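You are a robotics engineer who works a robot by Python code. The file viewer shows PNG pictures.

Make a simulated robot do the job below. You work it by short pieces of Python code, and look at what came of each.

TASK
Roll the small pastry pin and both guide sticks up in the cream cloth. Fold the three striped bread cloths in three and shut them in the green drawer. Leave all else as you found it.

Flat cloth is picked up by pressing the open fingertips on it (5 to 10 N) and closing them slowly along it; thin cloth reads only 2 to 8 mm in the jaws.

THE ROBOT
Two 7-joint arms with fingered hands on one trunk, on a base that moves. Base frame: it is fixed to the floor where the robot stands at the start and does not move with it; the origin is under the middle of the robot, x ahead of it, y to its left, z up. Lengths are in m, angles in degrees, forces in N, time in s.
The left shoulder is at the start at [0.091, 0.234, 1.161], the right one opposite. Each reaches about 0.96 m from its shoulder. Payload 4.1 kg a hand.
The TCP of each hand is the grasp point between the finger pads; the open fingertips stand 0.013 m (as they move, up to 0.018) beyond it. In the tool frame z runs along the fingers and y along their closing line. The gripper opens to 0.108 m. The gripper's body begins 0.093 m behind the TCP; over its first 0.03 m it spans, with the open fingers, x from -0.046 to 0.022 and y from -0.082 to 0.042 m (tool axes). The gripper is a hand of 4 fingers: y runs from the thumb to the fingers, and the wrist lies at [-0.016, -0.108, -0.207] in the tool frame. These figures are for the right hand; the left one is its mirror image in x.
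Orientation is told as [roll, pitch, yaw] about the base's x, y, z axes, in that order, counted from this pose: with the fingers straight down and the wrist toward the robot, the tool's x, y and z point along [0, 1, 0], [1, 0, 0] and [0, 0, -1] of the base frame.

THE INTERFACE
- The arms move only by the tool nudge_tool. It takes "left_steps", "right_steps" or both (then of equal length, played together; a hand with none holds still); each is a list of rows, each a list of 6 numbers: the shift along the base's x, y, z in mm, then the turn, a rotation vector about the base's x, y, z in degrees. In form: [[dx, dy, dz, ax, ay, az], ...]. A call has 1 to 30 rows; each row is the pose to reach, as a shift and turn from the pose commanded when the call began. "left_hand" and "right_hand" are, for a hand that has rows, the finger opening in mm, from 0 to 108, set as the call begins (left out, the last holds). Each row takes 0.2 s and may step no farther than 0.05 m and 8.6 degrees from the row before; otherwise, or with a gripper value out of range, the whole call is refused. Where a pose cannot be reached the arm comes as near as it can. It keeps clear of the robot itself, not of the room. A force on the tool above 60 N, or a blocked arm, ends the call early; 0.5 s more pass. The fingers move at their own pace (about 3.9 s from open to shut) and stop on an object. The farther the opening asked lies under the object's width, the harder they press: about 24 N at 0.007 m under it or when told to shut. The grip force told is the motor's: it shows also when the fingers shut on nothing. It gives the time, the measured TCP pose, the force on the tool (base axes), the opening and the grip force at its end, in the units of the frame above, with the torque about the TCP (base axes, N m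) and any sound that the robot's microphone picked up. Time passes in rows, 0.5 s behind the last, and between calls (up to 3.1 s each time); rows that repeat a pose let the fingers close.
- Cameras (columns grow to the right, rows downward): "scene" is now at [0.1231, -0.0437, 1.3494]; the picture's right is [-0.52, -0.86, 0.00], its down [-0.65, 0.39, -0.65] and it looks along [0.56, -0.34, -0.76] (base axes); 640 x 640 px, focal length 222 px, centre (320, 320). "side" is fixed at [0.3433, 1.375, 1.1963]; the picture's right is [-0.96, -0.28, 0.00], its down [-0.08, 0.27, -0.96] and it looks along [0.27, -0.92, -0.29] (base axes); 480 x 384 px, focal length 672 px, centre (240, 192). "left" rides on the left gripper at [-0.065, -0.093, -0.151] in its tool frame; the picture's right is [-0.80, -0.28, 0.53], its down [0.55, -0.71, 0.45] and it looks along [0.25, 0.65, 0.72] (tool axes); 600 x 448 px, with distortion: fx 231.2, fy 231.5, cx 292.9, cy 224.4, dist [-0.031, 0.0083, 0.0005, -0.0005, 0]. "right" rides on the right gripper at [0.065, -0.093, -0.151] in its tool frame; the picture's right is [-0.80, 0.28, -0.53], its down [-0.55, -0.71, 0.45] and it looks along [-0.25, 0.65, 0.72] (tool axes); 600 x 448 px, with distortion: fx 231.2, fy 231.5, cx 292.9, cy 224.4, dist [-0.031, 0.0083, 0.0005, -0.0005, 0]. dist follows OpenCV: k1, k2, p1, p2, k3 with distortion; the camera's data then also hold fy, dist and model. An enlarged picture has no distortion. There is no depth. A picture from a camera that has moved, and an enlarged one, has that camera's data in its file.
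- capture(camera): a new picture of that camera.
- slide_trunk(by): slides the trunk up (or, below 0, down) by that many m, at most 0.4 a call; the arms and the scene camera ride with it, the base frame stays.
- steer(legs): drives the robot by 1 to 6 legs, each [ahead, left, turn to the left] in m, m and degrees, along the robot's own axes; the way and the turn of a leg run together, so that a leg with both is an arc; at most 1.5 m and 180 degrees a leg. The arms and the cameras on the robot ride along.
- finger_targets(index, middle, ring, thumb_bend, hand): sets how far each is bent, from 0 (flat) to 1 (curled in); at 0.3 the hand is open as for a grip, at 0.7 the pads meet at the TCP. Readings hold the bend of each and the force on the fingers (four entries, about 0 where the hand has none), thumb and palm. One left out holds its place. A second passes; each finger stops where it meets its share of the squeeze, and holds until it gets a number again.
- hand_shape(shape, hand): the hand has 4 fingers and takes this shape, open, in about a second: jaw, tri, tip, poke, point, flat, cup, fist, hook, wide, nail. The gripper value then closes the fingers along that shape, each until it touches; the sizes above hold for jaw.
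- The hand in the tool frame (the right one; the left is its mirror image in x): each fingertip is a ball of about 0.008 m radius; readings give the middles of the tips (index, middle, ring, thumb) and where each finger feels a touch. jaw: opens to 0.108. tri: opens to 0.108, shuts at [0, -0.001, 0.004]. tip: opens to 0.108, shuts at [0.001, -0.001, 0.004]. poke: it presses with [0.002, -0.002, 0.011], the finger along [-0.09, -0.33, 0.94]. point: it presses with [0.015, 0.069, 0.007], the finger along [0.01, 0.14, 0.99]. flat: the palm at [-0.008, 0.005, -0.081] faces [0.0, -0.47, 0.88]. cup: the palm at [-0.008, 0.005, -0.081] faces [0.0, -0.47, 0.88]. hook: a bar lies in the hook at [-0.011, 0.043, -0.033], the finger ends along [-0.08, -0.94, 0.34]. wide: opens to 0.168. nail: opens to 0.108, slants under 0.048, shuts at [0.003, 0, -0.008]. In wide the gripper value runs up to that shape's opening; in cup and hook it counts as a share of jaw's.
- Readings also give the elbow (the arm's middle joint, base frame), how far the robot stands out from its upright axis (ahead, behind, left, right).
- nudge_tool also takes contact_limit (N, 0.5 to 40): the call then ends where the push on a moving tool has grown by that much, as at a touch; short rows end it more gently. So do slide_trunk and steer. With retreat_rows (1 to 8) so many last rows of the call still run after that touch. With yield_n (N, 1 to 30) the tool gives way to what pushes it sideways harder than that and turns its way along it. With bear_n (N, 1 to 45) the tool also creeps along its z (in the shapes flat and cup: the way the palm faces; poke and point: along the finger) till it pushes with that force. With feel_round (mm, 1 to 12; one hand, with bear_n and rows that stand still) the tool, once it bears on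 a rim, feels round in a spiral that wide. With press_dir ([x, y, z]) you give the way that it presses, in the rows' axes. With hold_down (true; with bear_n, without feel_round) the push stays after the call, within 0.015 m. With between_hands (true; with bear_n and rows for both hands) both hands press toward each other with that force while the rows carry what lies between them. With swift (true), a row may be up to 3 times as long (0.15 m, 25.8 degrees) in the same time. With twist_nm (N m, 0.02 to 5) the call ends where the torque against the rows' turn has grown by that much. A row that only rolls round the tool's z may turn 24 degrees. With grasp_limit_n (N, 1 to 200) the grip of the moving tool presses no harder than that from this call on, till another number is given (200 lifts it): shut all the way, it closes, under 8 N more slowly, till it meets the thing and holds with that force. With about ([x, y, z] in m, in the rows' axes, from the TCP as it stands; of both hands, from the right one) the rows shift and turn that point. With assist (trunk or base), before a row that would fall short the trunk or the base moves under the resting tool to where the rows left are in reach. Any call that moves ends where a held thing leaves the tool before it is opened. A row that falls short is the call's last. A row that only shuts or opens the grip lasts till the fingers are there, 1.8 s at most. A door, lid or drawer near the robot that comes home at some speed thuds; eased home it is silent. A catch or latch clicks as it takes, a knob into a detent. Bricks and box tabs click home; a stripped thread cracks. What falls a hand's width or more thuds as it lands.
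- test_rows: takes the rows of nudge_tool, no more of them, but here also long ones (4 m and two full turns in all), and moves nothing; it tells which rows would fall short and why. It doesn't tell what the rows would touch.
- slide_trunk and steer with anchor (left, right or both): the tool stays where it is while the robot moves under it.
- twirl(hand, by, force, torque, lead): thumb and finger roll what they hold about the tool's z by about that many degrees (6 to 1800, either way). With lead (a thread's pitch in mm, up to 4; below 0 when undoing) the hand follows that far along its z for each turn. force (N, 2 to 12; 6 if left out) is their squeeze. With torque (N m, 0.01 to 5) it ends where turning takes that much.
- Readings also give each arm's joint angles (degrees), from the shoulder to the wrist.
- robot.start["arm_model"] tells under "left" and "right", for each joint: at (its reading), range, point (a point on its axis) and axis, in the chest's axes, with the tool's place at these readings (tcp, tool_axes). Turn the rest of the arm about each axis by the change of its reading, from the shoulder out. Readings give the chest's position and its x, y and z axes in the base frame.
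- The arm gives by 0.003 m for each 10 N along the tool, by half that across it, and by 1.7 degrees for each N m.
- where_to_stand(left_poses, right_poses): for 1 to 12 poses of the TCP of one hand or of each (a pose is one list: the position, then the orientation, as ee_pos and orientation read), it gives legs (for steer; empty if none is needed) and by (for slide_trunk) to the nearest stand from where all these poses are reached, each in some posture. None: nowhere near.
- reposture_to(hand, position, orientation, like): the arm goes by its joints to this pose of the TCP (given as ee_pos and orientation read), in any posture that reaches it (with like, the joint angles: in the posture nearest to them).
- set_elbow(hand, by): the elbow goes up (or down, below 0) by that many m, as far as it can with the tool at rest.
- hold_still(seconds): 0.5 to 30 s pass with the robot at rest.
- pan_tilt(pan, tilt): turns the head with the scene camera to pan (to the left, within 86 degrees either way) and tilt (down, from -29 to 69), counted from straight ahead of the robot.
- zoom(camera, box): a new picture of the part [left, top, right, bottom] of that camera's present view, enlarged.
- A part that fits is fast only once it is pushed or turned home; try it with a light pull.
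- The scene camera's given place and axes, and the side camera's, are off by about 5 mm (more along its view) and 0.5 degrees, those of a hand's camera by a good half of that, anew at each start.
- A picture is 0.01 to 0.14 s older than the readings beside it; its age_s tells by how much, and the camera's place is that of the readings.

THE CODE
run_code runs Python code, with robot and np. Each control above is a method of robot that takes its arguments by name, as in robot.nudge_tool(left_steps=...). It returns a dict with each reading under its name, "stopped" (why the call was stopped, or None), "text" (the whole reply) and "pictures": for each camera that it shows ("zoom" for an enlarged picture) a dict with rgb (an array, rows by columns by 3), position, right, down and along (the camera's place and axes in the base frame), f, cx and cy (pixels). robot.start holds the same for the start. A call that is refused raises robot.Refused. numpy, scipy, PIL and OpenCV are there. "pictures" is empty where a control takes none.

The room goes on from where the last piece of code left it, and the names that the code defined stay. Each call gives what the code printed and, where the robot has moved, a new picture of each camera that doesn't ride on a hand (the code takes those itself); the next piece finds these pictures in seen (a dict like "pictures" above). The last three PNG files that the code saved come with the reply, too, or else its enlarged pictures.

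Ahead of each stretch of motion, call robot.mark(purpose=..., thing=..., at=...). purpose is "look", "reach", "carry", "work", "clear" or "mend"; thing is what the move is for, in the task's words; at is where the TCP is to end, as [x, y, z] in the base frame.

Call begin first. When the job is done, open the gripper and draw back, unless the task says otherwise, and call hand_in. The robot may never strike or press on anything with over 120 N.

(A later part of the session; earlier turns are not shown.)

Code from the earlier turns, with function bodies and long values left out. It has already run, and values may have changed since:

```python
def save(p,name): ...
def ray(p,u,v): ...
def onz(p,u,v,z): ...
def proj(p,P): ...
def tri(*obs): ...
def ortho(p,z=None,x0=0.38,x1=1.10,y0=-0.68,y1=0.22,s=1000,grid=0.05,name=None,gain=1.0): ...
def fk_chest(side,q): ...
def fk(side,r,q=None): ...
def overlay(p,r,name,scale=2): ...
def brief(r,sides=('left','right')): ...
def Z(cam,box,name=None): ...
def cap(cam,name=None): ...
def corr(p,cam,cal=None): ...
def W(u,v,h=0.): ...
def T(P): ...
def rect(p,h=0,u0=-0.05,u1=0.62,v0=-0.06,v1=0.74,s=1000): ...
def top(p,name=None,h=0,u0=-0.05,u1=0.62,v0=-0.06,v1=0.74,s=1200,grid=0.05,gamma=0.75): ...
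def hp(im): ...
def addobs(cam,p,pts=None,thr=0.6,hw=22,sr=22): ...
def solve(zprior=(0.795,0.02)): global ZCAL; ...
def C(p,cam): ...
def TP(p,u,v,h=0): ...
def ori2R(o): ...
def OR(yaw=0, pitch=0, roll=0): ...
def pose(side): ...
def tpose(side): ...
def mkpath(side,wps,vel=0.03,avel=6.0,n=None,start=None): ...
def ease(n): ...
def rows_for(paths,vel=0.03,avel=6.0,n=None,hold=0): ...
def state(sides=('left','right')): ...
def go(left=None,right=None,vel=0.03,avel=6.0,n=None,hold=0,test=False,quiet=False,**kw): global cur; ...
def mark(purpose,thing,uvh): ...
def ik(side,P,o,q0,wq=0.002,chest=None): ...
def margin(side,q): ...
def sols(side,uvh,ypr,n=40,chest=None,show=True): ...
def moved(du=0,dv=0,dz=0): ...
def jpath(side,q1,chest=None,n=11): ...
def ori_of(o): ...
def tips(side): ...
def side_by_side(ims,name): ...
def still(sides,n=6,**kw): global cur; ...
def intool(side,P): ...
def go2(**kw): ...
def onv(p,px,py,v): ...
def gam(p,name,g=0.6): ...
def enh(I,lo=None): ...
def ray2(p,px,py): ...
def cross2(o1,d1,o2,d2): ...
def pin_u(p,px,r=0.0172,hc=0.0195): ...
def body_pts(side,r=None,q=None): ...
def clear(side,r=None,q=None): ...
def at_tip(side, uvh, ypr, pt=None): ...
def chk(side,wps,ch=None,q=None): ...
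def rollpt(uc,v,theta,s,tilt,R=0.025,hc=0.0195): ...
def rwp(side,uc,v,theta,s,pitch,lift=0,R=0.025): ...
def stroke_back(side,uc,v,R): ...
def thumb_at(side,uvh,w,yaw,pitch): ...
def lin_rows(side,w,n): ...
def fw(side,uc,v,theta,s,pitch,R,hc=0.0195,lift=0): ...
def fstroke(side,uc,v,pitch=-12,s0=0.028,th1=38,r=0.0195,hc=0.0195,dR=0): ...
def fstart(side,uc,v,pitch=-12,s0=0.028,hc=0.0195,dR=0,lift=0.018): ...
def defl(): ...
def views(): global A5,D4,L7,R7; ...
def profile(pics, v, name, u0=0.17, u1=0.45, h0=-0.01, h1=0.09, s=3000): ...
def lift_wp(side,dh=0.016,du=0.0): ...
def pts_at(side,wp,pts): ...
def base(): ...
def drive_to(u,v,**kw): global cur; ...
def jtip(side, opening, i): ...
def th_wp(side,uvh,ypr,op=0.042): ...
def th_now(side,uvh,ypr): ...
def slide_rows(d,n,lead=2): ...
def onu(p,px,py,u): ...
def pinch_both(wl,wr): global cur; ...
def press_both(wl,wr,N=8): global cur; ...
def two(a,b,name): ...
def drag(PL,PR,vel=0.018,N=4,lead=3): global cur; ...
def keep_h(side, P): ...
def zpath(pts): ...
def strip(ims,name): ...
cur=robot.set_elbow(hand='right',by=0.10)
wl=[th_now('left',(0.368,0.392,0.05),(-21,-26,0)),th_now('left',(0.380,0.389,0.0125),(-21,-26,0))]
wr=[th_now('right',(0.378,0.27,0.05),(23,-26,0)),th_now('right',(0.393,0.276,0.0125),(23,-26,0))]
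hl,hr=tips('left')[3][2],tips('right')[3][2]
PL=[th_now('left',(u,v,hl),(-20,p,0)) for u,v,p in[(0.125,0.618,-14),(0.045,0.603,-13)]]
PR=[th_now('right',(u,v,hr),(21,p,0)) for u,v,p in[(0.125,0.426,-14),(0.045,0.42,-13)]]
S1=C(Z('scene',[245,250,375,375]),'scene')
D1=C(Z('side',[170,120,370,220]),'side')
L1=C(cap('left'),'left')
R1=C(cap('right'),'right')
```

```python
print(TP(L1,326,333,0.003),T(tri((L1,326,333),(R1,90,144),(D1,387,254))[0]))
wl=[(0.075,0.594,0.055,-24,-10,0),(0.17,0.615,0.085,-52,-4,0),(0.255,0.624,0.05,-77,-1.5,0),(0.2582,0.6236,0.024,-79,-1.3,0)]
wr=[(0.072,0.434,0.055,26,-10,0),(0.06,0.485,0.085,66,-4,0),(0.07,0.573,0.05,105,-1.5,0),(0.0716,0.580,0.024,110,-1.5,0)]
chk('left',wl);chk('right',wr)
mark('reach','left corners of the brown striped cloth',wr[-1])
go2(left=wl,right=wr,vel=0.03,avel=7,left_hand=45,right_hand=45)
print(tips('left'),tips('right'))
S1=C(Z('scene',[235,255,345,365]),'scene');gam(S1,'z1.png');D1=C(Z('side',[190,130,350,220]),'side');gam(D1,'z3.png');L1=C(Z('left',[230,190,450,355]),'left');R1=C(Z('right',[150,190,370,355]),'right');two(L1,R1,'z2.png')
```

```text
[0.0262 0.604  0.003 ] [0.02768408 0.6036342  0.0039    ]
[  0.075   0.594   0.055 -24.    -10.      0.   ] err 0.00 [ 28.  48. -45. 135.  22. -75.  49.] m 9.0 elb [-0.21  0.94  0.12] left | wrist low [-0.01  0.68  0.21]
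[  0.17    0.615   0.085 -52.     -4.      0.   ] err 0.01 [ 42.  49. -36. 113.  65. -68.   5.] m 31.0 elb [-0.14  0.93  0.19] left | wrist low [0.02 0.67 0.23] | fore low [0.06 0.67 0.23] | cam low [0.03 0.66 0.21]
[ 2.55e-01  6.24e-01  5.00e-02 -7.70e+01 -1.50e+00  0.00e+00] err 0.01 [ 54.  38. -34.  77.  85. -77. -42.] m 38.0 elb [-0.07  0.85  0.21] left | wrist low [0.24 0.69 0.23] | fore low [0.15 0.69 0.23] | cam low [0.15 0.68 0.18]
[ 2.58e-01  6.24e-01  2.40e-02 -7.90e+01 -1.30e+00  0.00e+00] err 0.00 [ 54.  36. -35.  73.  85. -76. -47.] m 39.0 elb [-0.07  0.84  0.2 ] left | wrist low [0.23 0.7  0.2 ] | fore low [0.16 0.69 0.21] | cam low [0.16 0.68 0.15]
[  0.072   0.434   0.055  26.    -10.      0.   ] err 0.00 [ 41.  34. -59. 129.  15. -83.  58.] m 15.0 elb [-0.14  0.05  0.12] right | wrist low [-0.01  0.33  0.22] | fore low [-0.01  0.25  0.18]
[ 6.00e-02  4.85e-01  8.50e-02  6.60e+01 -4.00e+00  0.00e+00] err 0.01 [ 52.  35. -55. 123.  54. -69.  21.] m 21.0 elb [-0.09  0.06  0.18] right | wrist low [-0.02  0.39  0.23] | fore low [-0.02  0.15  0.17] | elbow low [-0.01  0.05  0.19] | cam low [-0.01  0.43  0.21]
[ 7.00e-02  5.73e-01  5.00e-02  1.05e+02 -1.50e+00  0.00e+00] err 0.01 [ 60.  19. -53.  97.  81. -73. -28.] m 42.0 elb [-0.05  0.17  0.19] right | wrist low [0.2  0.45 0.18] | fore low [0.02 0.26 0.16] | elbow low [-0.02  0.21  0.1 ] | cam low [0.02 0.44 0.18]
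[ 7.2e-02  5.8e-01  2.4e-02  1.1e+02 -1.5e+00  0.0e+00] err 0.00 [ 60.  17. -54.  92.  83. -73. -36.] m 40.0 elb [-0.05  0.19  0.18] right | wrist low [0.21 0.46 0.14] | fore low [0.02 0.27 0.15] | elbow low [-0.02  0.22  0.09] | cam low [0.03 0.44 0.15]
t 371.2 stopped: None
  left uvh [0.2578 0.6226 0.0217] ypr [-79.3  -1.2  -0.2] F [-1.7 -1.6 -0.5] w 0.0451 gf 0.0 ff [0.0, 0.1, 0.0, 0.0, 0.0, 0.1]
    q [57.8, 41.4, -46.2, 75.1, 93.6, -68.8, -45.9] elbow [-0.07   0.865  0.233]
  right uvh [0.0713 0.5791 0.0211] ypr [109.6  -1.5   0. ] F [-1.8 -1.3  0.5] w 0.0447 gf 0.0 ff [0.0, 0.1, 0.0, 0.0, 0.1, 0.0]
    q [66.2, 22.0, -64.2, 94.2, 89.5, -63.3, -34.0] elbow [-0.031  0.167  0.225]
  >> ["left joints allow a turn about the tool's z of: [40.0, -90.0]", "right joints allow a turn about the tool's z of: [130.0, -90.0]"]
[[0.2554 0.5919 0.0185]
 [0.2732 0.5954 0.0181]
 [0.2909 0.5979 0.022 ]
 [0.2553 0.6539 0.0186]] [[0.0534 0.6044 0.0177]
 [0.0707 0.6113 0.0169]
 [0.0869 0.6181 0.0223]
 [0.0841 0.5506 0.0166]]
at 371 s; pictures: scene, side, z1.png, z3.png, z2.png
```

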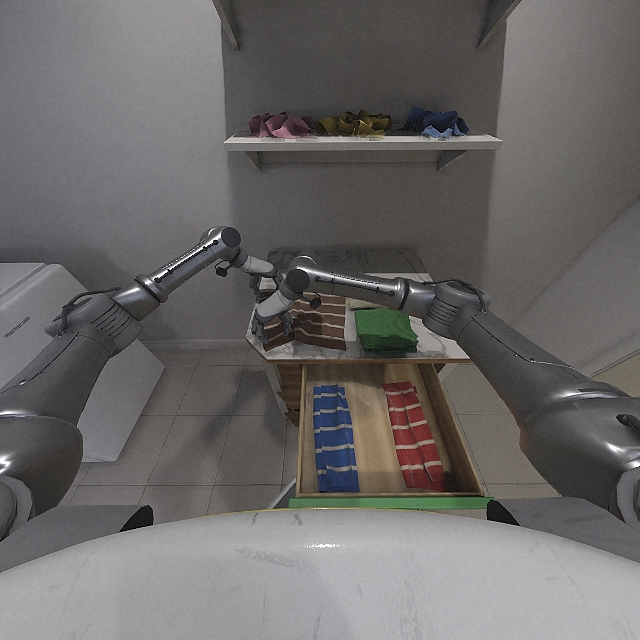

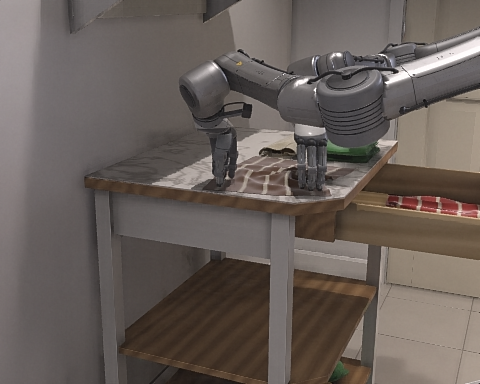

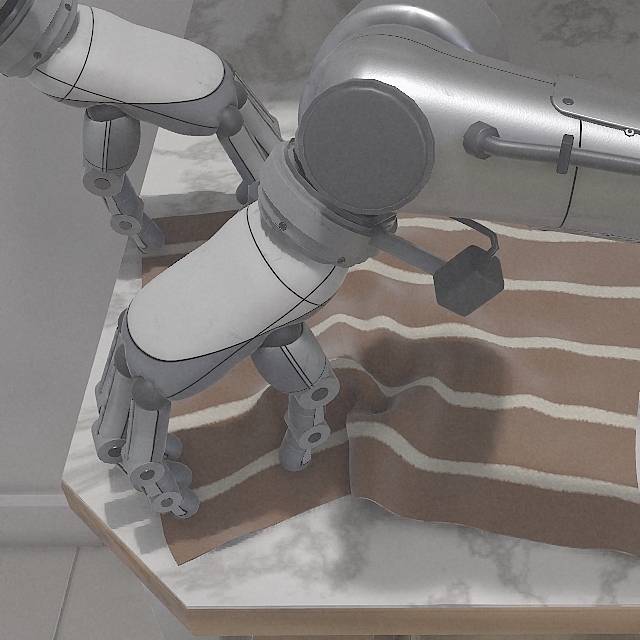

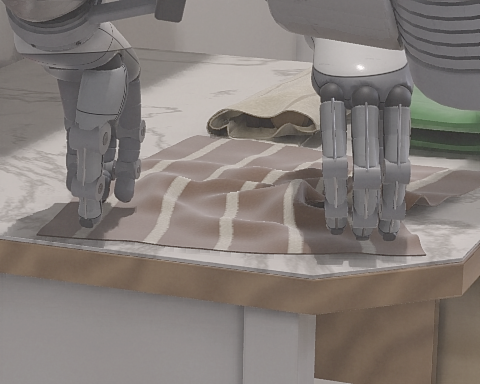

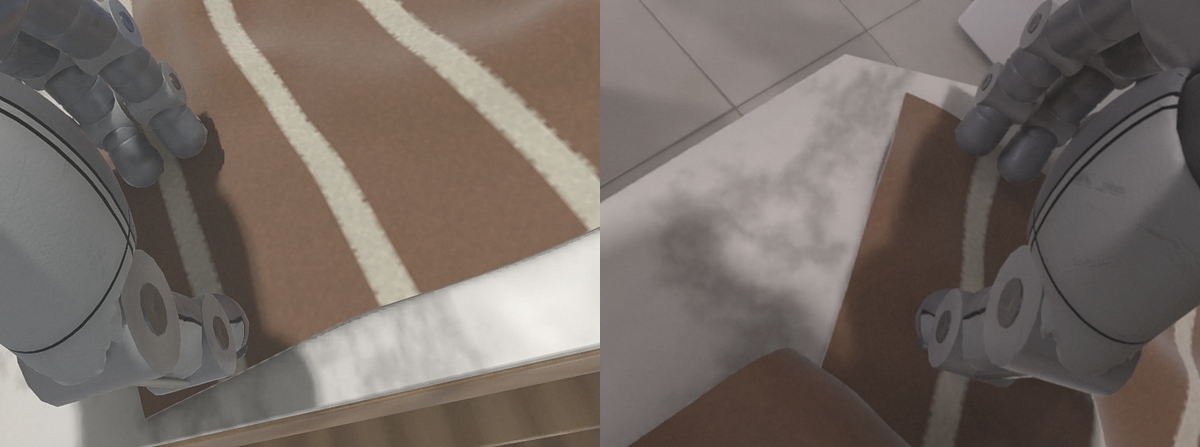

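```python
press_both((0.258,0.622,0.0155,-79,-1.3,0),(0.0716,0.578,0.0155,110,-1.5,0))
still(['left','right'],n=7,bear_n=8,left_hand=14,right_hand=14,grasp_limit_n=12)
L1=C(Z('left',[230,190,450,355]),'left');R1=C(Z('right',[150,190,370,355]),'right');two(L1,R1,'z2.png')
still(['left','right'],n=3,bear_n=6,left_hand=0,right_hand=0,grasp_limit_n=15)
mark('work','lift the brown striped cloth by its edge',(-0.03,0.53,0.34))
pl,_=tpose('left');pr,_=tpose('right')
go2(left=[(pl[0],pl[1]-0.003,0.05)],right=[(pr[0]-0.001,pr[1]-0.003,0.05)],vel=0.012)
S1=C(Z('scene',[235,255,345,365]),'scene');gam(S1,'z1.png');D1=C(Z('side',[190,110,350,220]),'side');gam(D1,'z3.png')
```

```text
t 372.7 stopped: None
  left uvh [0.2585 0.6219 0.0135] ypr [-78.7  -0.9   0.4] F [-2.   0.7  9.4] w 0.046 gf 0.0 ff [0.0, 0.0, 0.0, 0.0, 1.0, 0.0]
    q [57.3, 40.8, -46.5, 74.7, 92.4, -67.8, -45.8] elbow [-0.071  0.863  0.227]
  right uvh [0.0717 0.5779 0.0149] ypr [110.1  -1.2  -0.2] F [-1.1 -2.7  7.5] w 0.0456 gf 0.1 ff [0.0, 0.0, 0.0, 0.0, 0.0, 0.1]
    q [65.9, 21.6, -64.5, 93.2, 89.5, -63.4, -35.3] elbow [-0.031  0.169  0.223]
t 375.4 stopped: None
  left uvh [0.2586 0.6211 0.0127] ypr [-78.7  -1.5   0.3] F [-0.7 -0.8  9.3] w 0.0076 gf 0.6 ff [0.1, 0.0, 0.0, 0.0, 0.9, 0.0]
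    q [57.1, 40.7, -46.2, 74.4, 92.7, -67.7, -46.3] elbow [-0.071  0.862  0.227]
  right uvh [0.0714 0.5789 0.0138] ypr [ 1.101e+02 -1.800e+00 -1.000e-01] F [ 0.2 -1.3  8.6] w 0.0109 gf 0.9 ff [0.0, 0.1, 0.0, 0.0, 0.0, 0.1]
    q [65.6, 21.5, -64.3, 92.9, 89.8, -63.2, -35.8] elbow [-0.032  0.169  0.219]
t 376.8 stopped: None
  left uvh [0.2583 0.6213 0.013 ] ypr [-78.7  -1.5   0.2] F [-1.  -1.1  6.2] w 0.0019 gf 15.1 ff [0.0, 0.1, 0.0, 0.1, 0.1, 0.0]
    q [57.0, 40.8, -46.1, 74.6, 92.8, -67.8, -46.2] elbow [-0.071  0.863  0.227]
  right uvh [0.0713 0.5783 0.0145] ypr [110.1  -1.9   0. ] F [ 1.4 -0.1  5.7] w 0.0076 gf 15.2 ff [0.0, 0.0, 0.0, 0.0, 0.0, 0.1]
    q [65.6, 21.6, -64.2, 93.1, 89.9, -63.3, -35.8] elbow [-0.032  0.168  0.221]
t 378.3 stopped: None
  left uvh [0.2586 0.6193 0.0467] ypr [-78.8  -1.4   0.1] F [ 0.2 -2.2  0.3] w 0.0017 gf 15.2 ff [0.0, 0.1, 0.0, 0.0, 0.1, 0.0]
    q [58.8, 42.3, -45.1, 77.3, 93.2, -69.9, -43.1] elbow [-0.069  0.868  0.241]
  right uvh [0.0708 0.5752 0.0464] ypr [110.1  -1.7   0.2] F [-1.5 -2.2 -2.2] w 0.0071 gf 15.2 ff [0.0, 0.1, 0.1, 0.0, 0.0, 0.0]
    q [67.6, 23.1, -62.4, 95.7, 91.3, -65.2, -33.2] elbow [-0.027  0.162  0.237]
  >> ["left joints allow a turn about the tool's z of: [50.0, -90.0]", "right joints allow a turn about the tool's z of: [180.0, -90.0]"]
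at 378 s; pictures: scene, side, z2.png, z1.png, z3.png
```

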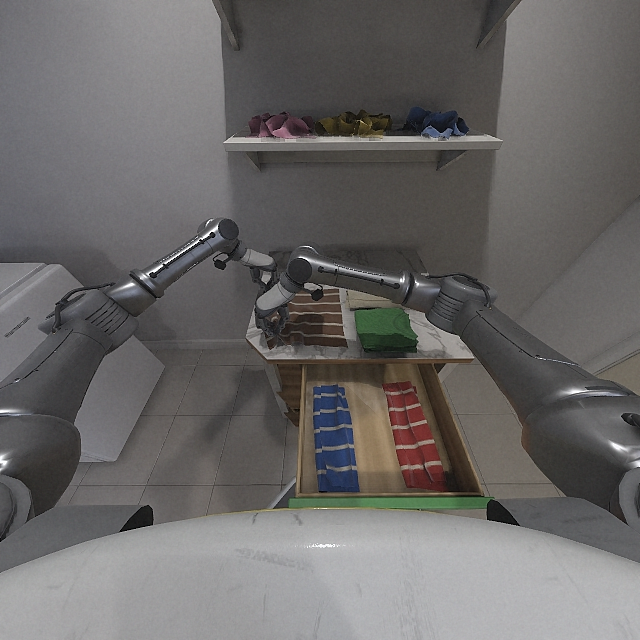

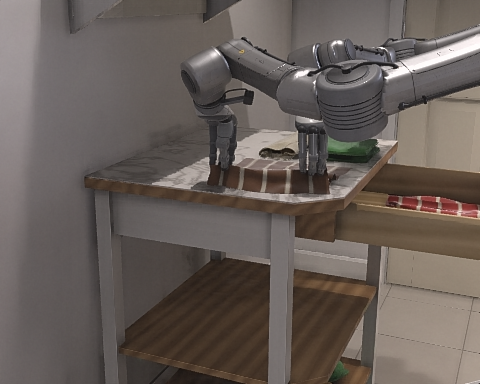

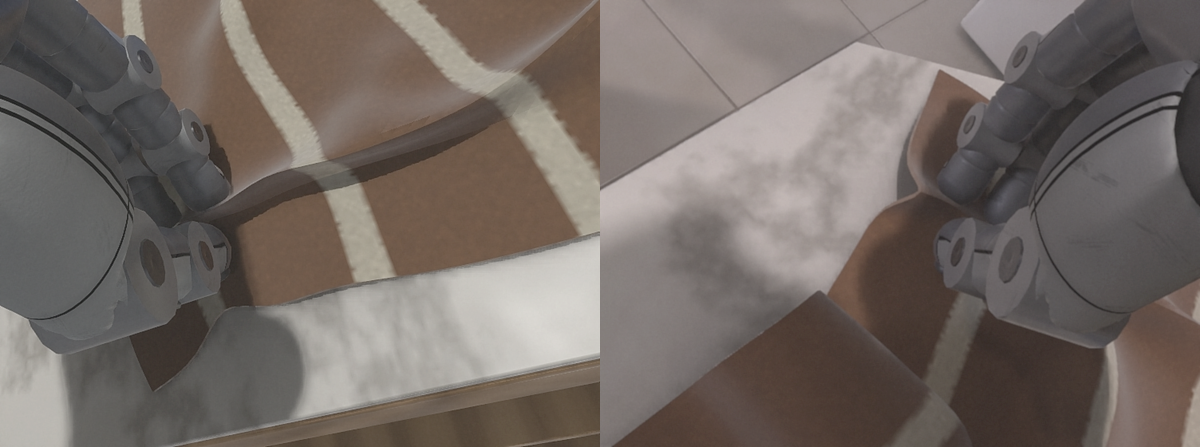

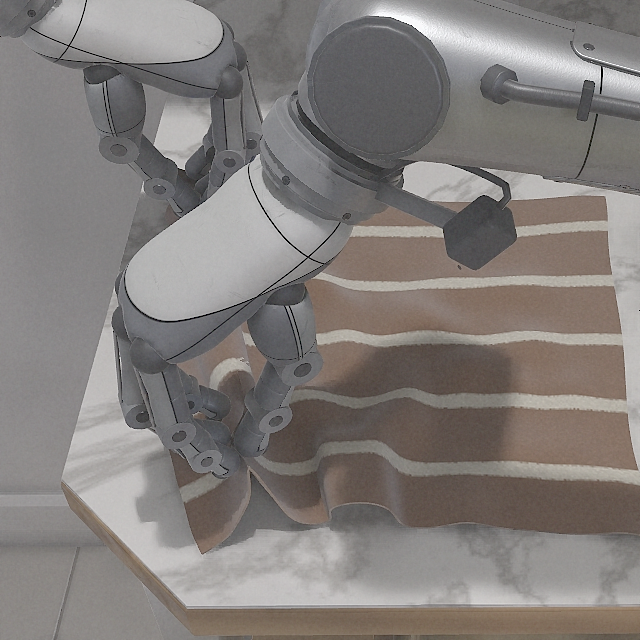

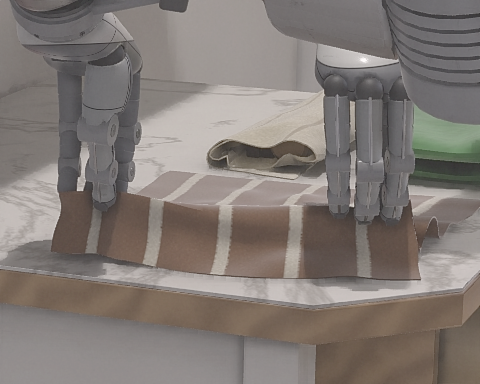

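```python
pl,_=tpose('left');pr,_=tpose('right');SEP=float(np.hypot(*(pl-pr)[:2]))+0.002;print(SEP)
def pair(uc,vc,h,ang,yl,yr):
    d=np.array([np.cos(np.radians(ang)),np.sin(np.radians(ang))])*SEP/2
    return (uc+d[0],vc+d[1],h,yl,0,0),(uc-d[0],vc-d[1],h,yr,0,0)
ps=[pair(0.152,0.578,0.095,10,-81,106),pair(0.105,0.545,0.19,5,-86,98),pair(0.068,0.525,0.335,0,-90,90)]
wl=[p[0] for p in ps];wr=[p[1] for p in ps]
q=chk('left',wl);print('left wrist far extent',body_pts('left',cur,q)['wrist'][:,0].max().round(3));chk('right',wr)
go2(left=wl,right=wr,vel=0.025)
S2=C(Z('scene',[220,150,380,390]),'scene');gam(S2,'z1.png');D1=C(Z('side',[215,0,440,180]),'side');gam(D1,'z3.png');R1=C(cap('right'),'right');L1=C(cap('left'),'left');two(L1,R1,'z2.png')
```

```text
0.19490839795094456
[  0.248   0.595   0.095 -81.      0.      0.   ] err 0.00 [ 63.  42. -46.  80.  94. -74. -39.] m 41.0 elb [-0.05  0.86  0.26] left | wrist low [0.25 0.69 0.25] | fore low [0.17 0.69 0.27] | cam low [0.15 0.69 0.23]
[  0.202   0.553   0.19  -86.      0.      0.   ] err 0.00 [ 68.  45. -43.  92.  98. -79. -29.] m 36.0 elb [-0.05  0.87  0.3 ] left | wrist low [0.24 0.69 0.34] | fore low [0.08 0.69 0.34] | cam low [0.11 0.62 0.32]
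[  0.165   0.525   0.335 -90.      0.      0.   ] err 0.00 [ 81.  45. -39.  92. 107. -88. -23.] m 27.0 elb [-0.03  0.85  0.38] left | wrist low [0.22 0.65 0.48] | fore low [0.09 0.67 0.46] | cam low [0.08 0.64 0.47]
left wrist far extent 0.253
[5.60e-02 5.61e-01 9.50e-02 1.06e+02 0.00e+00 0.00e+00] err 0.00 [ 70.  27. -61. 104.  90. -67. -23.] m 40.0 elb [-0.02  0.14  0.26] right | wrist low [0.2  0.46 0.23] | fore low [0.03 0.24 0.22] | elbow low [0.01 0.12 0.17] | upper low [-0.01  0.2   0.26] | cam low [0.04 0.44 0.23]
[8.00e-03 5.37e-01 1.90e-01 9.80e+01 0.00e+00 0.00e+00] err 0.00 [ 74.  35. -55. 120.  89. -69.  -2.] m 24.0 elb [-0.02  0.1   0.31] right | wrist low [0.15 0.44 0.35] | fore low [0.   0.22 0.29] | elbow low [-0.01  0.06  0.22] | upper low [-0.01  0.15  0.27]
[-2.90e-02  5.25e-01  3.35e-01  9.00e+01  0.00e+00  0.00e+00] err 0.00 [ 87.  40. -46. 124. 100. -74.  16.] m 20.0 elb [-0.02  0.1   0.41] right | wrist low [0.02 0.42 0.5 ] | fore low [-0.02  0.22  0.41] | elbow low [0.   0.07 0.32] | upper low [-0.02  0.09  0.35]
t 381.8 stopped: None
  left uvh [0.165  0.5251 0.3354] ypr [-89.9   0.4  -0.2] F [-2.1 -0.8 -0.1] w 0.0017 gf 15.0 ff [0.1, 0.1, 0.0, 0.1, 0.0, 0.0]
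    q [81.4, 46.0, -39.3, 92.4, 107.8, -87.9, -22.2] elbow [-0.038  0.849  0.388]
  right uvh [-0.0292  0.5243  0.3351] ypr [90.2  0.1 -0.1] F [-0.2 -1.7 -0.3] w 0.0065 gf 15.0 ff [0.1, 0.0, 0.0, 0.0, 0.0, 0.0]
    q [87.9, 39.4, -45.6, 124.1, 99.8, -74.3, 15.9] elbow [-0.022  0.099  0.412]
  >> ["left joints allow a turn about the tool's z of: [70.0, -90.0]", "right joints allow a turn about the tool's z of: [180.0, -80.0]"]
at 383 s; pictures: scene, side, z1.png, z3.png, z2.png
```

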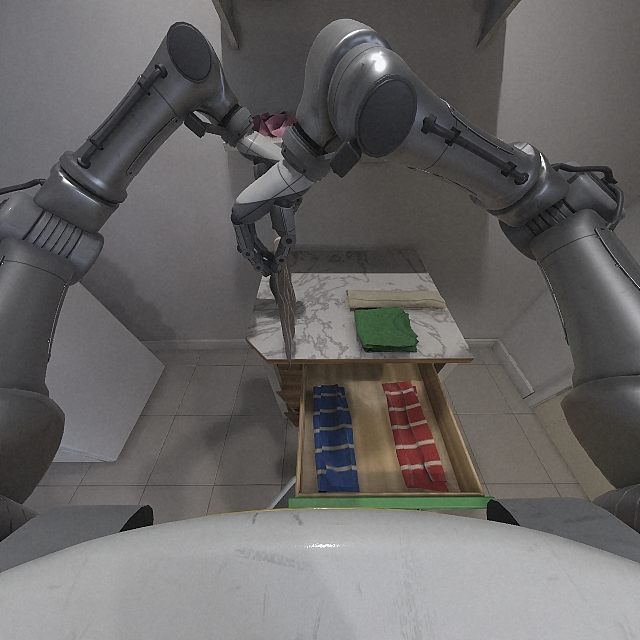

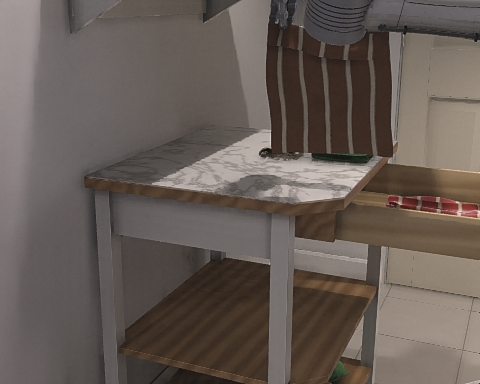

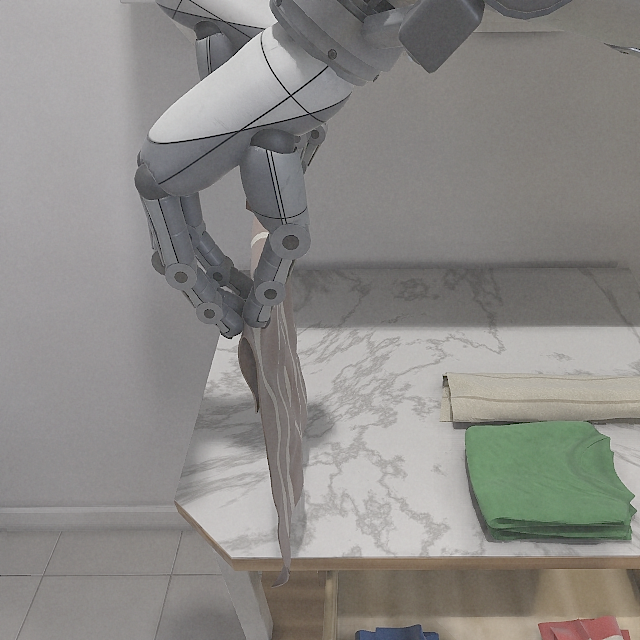

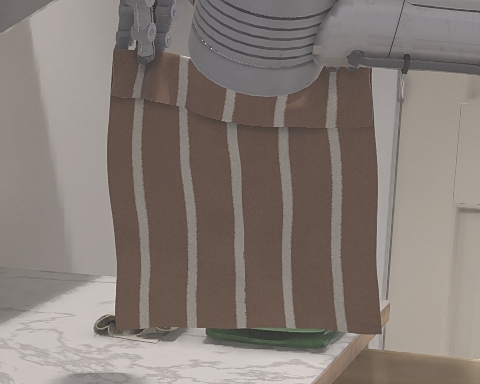

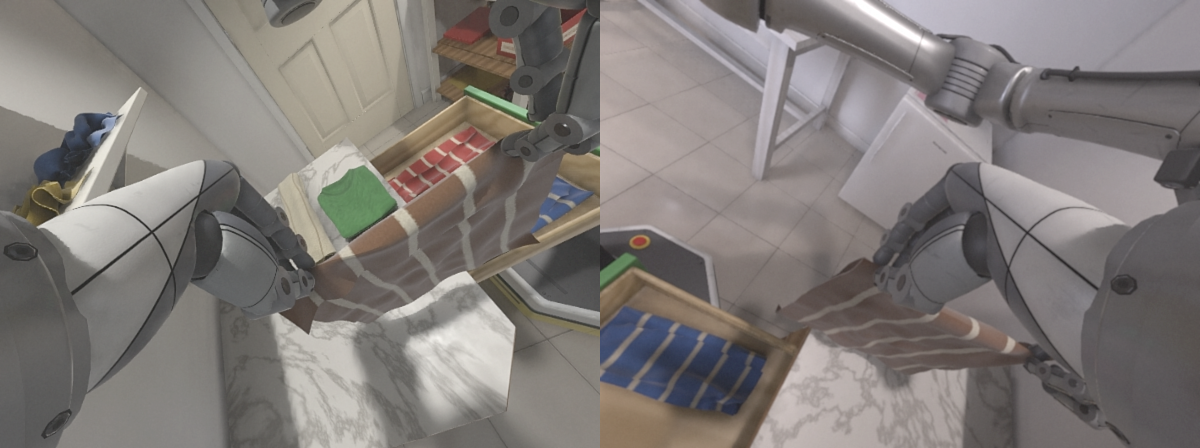

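```python
X,e=tri((D1,381,334),(S2,273,587),(R1,178,305));print('near bottom',T(X),e)
print('far bottom',onv(D1,116,328,0.525),'mid',onv(D1,243,328,0.52),'top',onv(D1,113,48,0.525),onv(D1,371,69,0.525),'hem',onv(D1,111,97,0.54),onv(D1,240,123,0.535),onv(D1,373,127,0.535))
mark('carry','the brown striped cloth to the green drawer',(-0.25,0.245,0.165))
drive_to(-0.70,0.27)
pr,_=tpose('right')
wl,wr=zpath([(-0.249,0.29,0.27,0,0,0),(-0.249,0.243,0.165,0,0,0)])
chk('left',wl);chk('right',wr)
go2(left=wl,right=wr,vel=0.022)
S2=C(Z('scene',[240,220,420,430]),'scene');gam(S2,'z1.png');D1=C(Z('side',[330,40,480,240]),'side');gam(D1,'z3.png');R1=C(cap('right'),'right');L1=C(cap('left'),'left');two(L1,R1,'z2.png')
```

```text
near bottom [-0.07894755  0.53118536  0.0808    ] [0.0016, 0.0054, 0.0055]
far bottom [0.1918 0.525  0.0624] mid [0.0583 0.52   0.0728] top [0.1985 0.525  0.3442] [-0.0547  0.525   0.3287] hem [0.1947 0.54   0.298 ] [0.065  0.535  0.2766] [-0.0615  0.535   0.277 ]
leg [np.float64(-0.2219), np.float64(-0.1826), 0] base (np.float64(-0.702), np.float64(0.2654), -0.5) stopped None
t 385.5 stopped: None
  left uvh [-0.0613  0.3426  0.3349] ypr [-90.1   0.2  -0. ] F [-0.1 -0.3 -0.5] w 0.0017 gf 14.5 ff [0.1, 0.1, 0.1, 0.0, 0.0, 0.1]
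    q [81.3, 46.0, -39.2, 92.5, 107.7, -87.7, -22.2] elbow [-0.264  0.668  0.386]
  right uvh [-0.2558  0.3429  0.3351] ypr [90.   0.1 -0.1] F [-1.5 -0.4 -1.6] w 0.0061 gf 15.1 ff [0.1, 0.0, 0.1, 0.0, 0.0, 0.0]
    q [87.9, 39.4, -45.6, 124.1, 99.8, -74.4, 15.9] elbow [-0.251 -0.082  0.412]
[-5.4e-02  2.9e-01  2.7e-01 -9.0e+01  0.0e+00  0.0e+00] err 0.00 [ 78.  40. -44.  92. 101. -82. -22.] m 33.0 elb [-0.25  0.64  0.35] left | wrist low [0.01 0.42 0.42]
[-5.40e-02  2.43e-01  1.65e-01 -9.00e+01  0.00e+00  0.00e+00] err 0.00 [ 72.  33. -50.  93.  92. -74. -22.] m 41.0 elb [-0.25  0.61  0.29] left | wrist low [0.   0.37 0.31]
[-0.249  0.29   0.27  90.     0.     0.   ] err 0.00 [ 77.  46. -47. 131.  97. -72.  10.] m 13.0 elb [-0.27 -0.14  0.36] right
[-0.249  0.243  0.165 90.     0.     0.   ] err 0.00 [ 64.  51. -52. 136.  87. -67.   4.] m 8.0 elb [-0.31 -0.19  0.29] right
t 389.2 stopped: None
  left uvh [-0.0548  0.2433  0.165 ] ypr [-90.1   0.3  -0. ] F [-0.7 -1.8 -0.1] w 0.0017 gf 15.1 ff [0.0, 0.1, 0.0, 0.0, 0.0, 0.0]
    q [71.6, 34.1, -49.9, 93.7, 91.9, -73.8, -21.4] elbow [-0.249  0.614  0.293]
  right uvh [-0.2494  0.2428  0.165 ] ypr [90.1  0.  -0.1] F [ 0.4 -0.1  1.6] w 0.0061 gf 15.0 ff [0.1, 0.1, 0.0, 0.0, 0.0, 0.0]
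    q [63.7, 50.9, -51.5, 136.4, 86.0, -67.3, 4.4] elbow [-0.311 -0.191  0.291]
  >> ["left joints allow a turn about the tool's z of: [140.0, -90.0]", "right joints allow a turn about the tool's z of: [30.0, -90.0]"]
at 390 s; pictures: scene, side, z1.png, z3.png, z2.png
```

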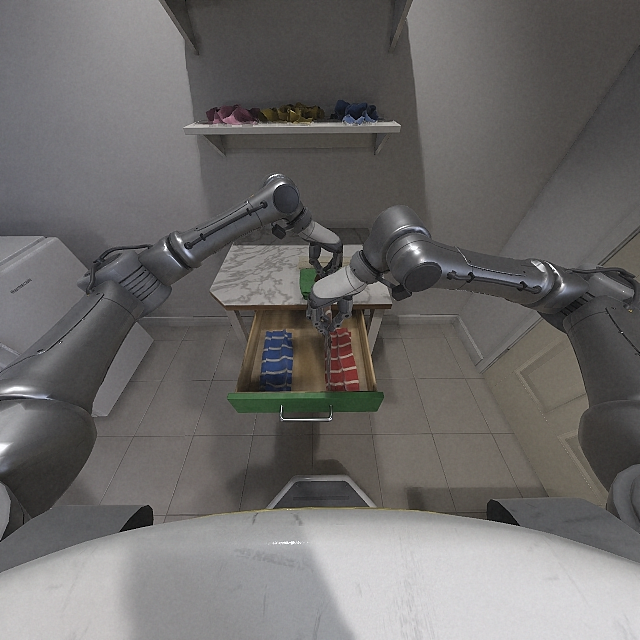

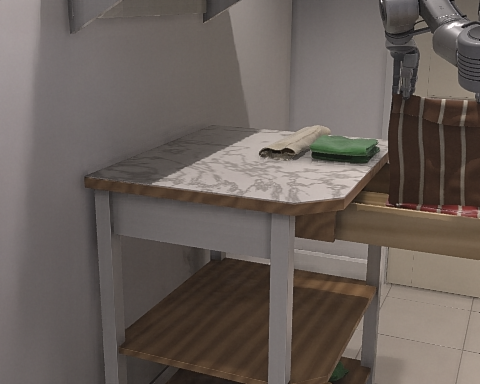

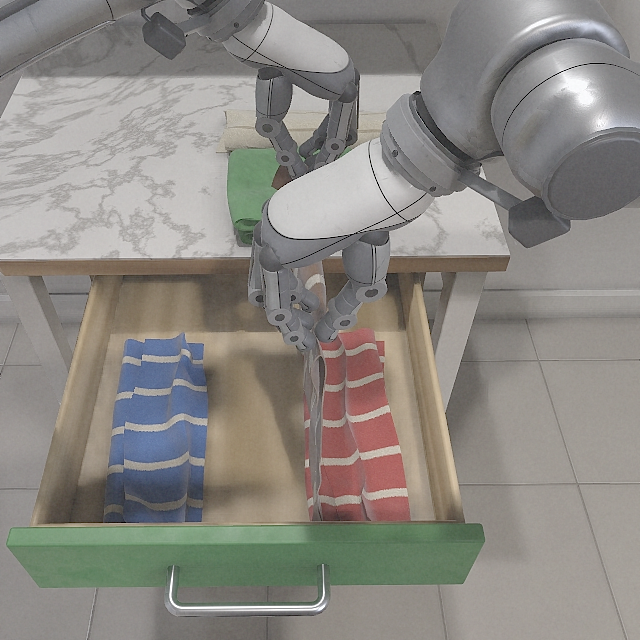

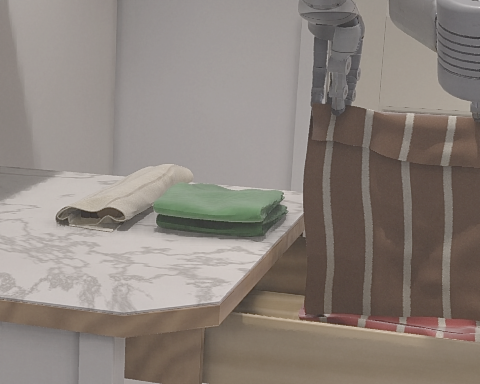

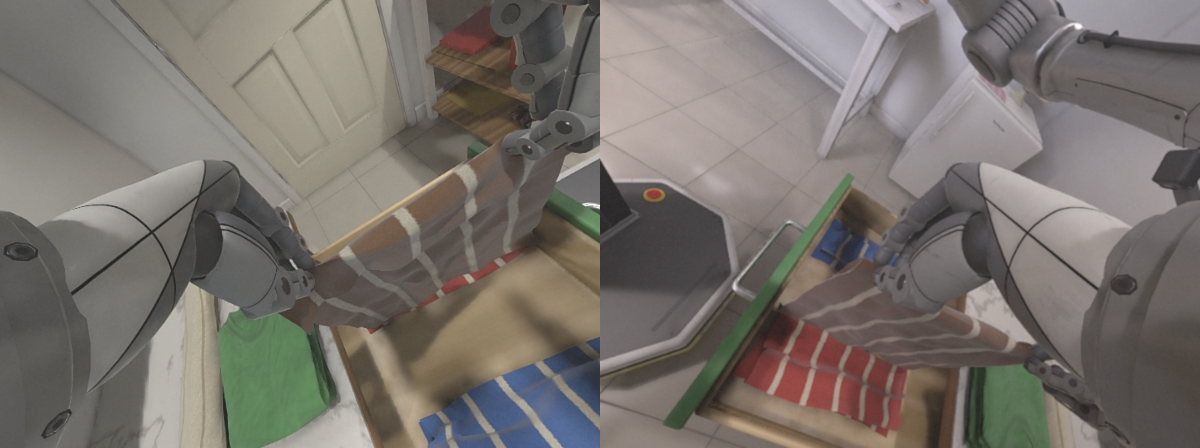

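```python
def zp2(pts,dhl=0.006,dvl=0.0):
    wl,wr=zpath(pts);return [(w[0],w[1]+dvl,w[2]+dhl)+w[3:] for w in wl],wr
wl,wr=zp2([(-0.249,0.253,0.153,0,0,0),(-0.250,0.260,0.138,0,0,0),(-0.251,0.297,0.098,0,0,0),(-0.252,0.334,0.058,0,0,1),(-0.253,0.342,0.038,0,0,2)])
mark('work','fold the brown striped cloth in three',(-0.257,0.285,-0.094))
go2(left=wl,right=wr,vel=0.012)
S2=C(Z('scene',[250,260,400,420]),'scene');gam(S2,'z1.png');R1=C(cap('right'),'right');L1=C(cap('left'),'left');two(L1,R1,'z2.png')
strip([top(p,None,h=-0.118,u0=-0.32,u1=0.02,v0=0.20,v1=0.41,s=2000,grid=0.02) for p in(S2,R1,L1)],'z3.png')
```

```text
t 393.8 stopped: None
  left uvh [-0.0579  0.3427  0.0447] ypr [-90.1  -0.5   2. ] F [-0.7 -1.8 -0.4] w 0.0017 gf 15.0 ff [0.0, 0.0, 0.0, 0.1, 0.0, 0.0]
    q [56.5, 41.9, -50.0, 97.9, 88.2, -67.5, -33.7] elbow [-0.302  0.688  0.223]
  right uvh [-0.2531  0.3424  0.0379] ypr [90.1  0.  -0.1] F [ 0.1 -1.6  1.3] w 0.0055 gf 14.7 ff [0.0, 0.0, 0.1, 0.0, 0.1, 0.0]
    q [56.9, 33.0, -66.5, 125.9, 62.1, -64.1, 7.3] elbow [-0.296 -0.101  0.192]
  >> ["left joints allow a turn about the tool's z of: [150.0, -80.0]", "right joints allow a turn about the tool's z of: [80.0, -90.0]"]
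at 394 s; pictures: scene, side, z1.png, z2.png, z3.png
```

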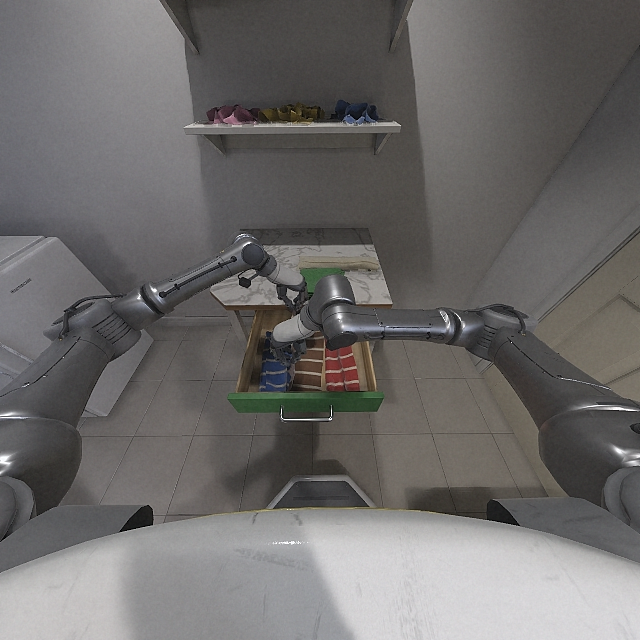

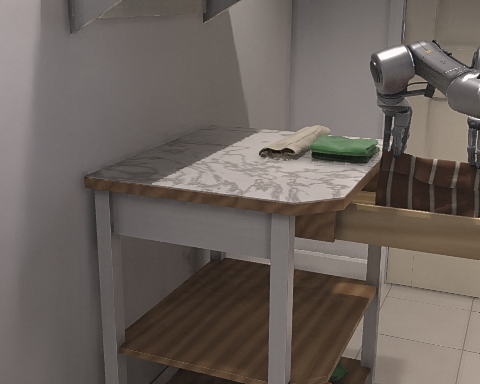

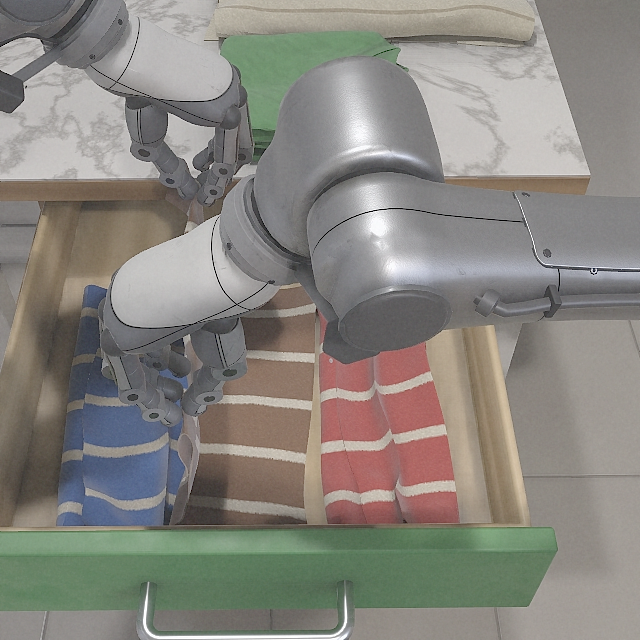

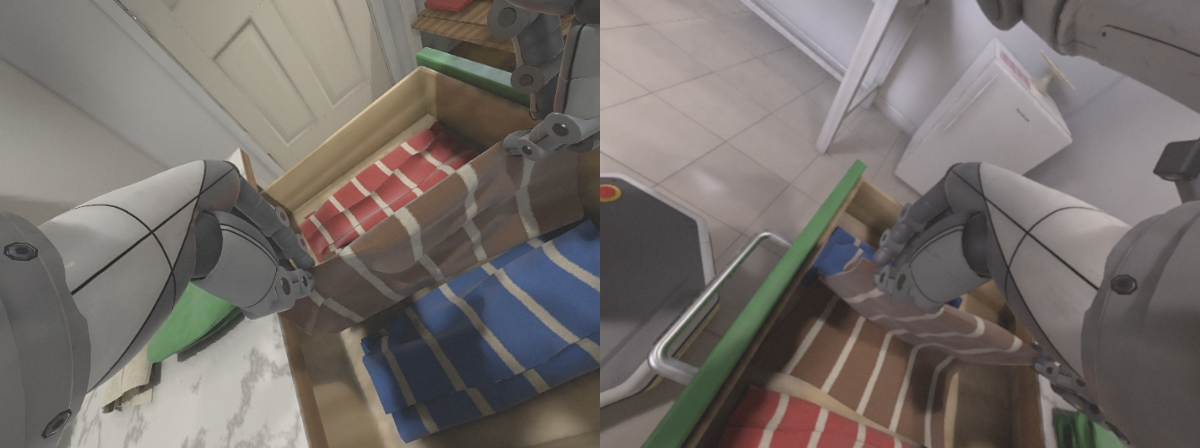

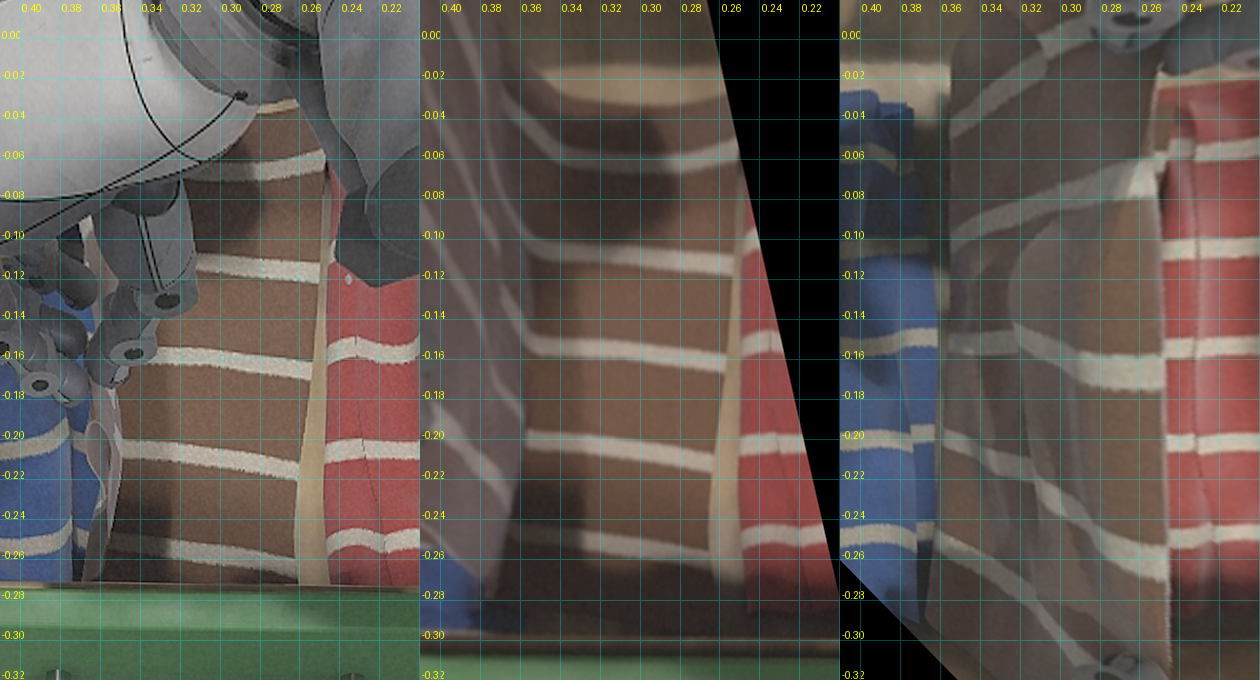

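```python
wl,wr=zp2([(-0.254,0.333,0.014,0,0,3),(-0.256,0.303,-0.014,0,0,6),(-0.257,0.279,-0.036,0,0,8)],dvl=-0.004)
go2(left=wl,right=wr,vel=0.012)
Sx=C(Z('scene',[270,290,380,410]),'scene');Lx=C(cap('left'),'left')
wl,wr=zp2([(-0.257,0.288,-0.044,4,-3,8),(-0.257,0.31,-0.047,8,-7,8),(-0.257,0.333,-0.049,10,-10,8)],dhl=0.0,dvl=-0.002)
go2(left=wl,right=wr,vel=0.008)
S2=C(Z('scene',[270,290,380,410]),'scene');gam(S2,'z1.png');R1=C(cap('right'),'right');L1=C(cap('left'),'left');two(L1,R1,'z2.png')
strip([top(p,None,h=-0.108,u0=-0.32,u1=0.02,v0=0.20,v1=0.41,s=2000,grid=0.02) for p in(Lx,S2,R1,L1)],'z3.png')
```

```text
t 396.3 stopped: None
  left uvh [-0.0625  0.2742 -0.0307] ypr [-89.8   0.3   8.1] F [-1.4 -0.3  0.5] w 0.0017 gf 14.9 ff [0.0, 0.1, 0.0, 0.0, 0.1, 0.1]
    q [53.2, 33.5, -57.6, 96.3, 72.1, -58.5, -29.6] elbow [-0.302  0.644  0.178]
  right uvh [-0.2577  0.2786 -0.0361] ypr [90.1  0.  -0.1] F [-0.7 -0.5  1.3] w 0.0055 gf 15.1 ff [0.0, 0.1, 0.0, 0.0, 0.0, 0.0]
    q [47.8, 40.4, -69.6, 126.0, 58.6, -57.5, -1.4] elbow [-0.344 -0.158  0.164]
  >> ["left joints allow a turn about the tool's z of: [160.0, -70.0]", "right joints allow a turn about the tool's z of: [100.0, -80.0]"]
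t 398.9 stopped: None
  left uvh [-0.0626  0.3309 -0.0486] ypr [-89.8   9.6   7.8] F [-0.1 -0.7 -0.3] w 0.0017 gf 15.0 ff [0.0, 0.0, 0.0, 0.1, 0.1, 0.1]
    q [53.9, 36.8, -60.5, 96.7, 70.4, -63.7, -29.6] elbow [-0.304  0.662  0.19 ]
  right uvh [-0.2564  0.3334 -0.0481] ypr [ 89.9 -10.2   0. ] F [-0.4 -4.3 -1.2] w 0.0055 gf 14.5 ff [0.1, 0.0, 0.0, 0.0, 0.0, 0.0]
    q [43.6, 35.1, -68.8, 121.0, 56.2, -48.8, -4.8] elbow [-0.355 -0.134  0.129]
  >> ["left joints allow a turn about the tool's z of: [160.0, -70.0]", "right joints allow a turn about the tool's z of: [110.0, -80.0]"]
at 399 s; pictures: scene, side, z1.png, z2.png, z3.png
```

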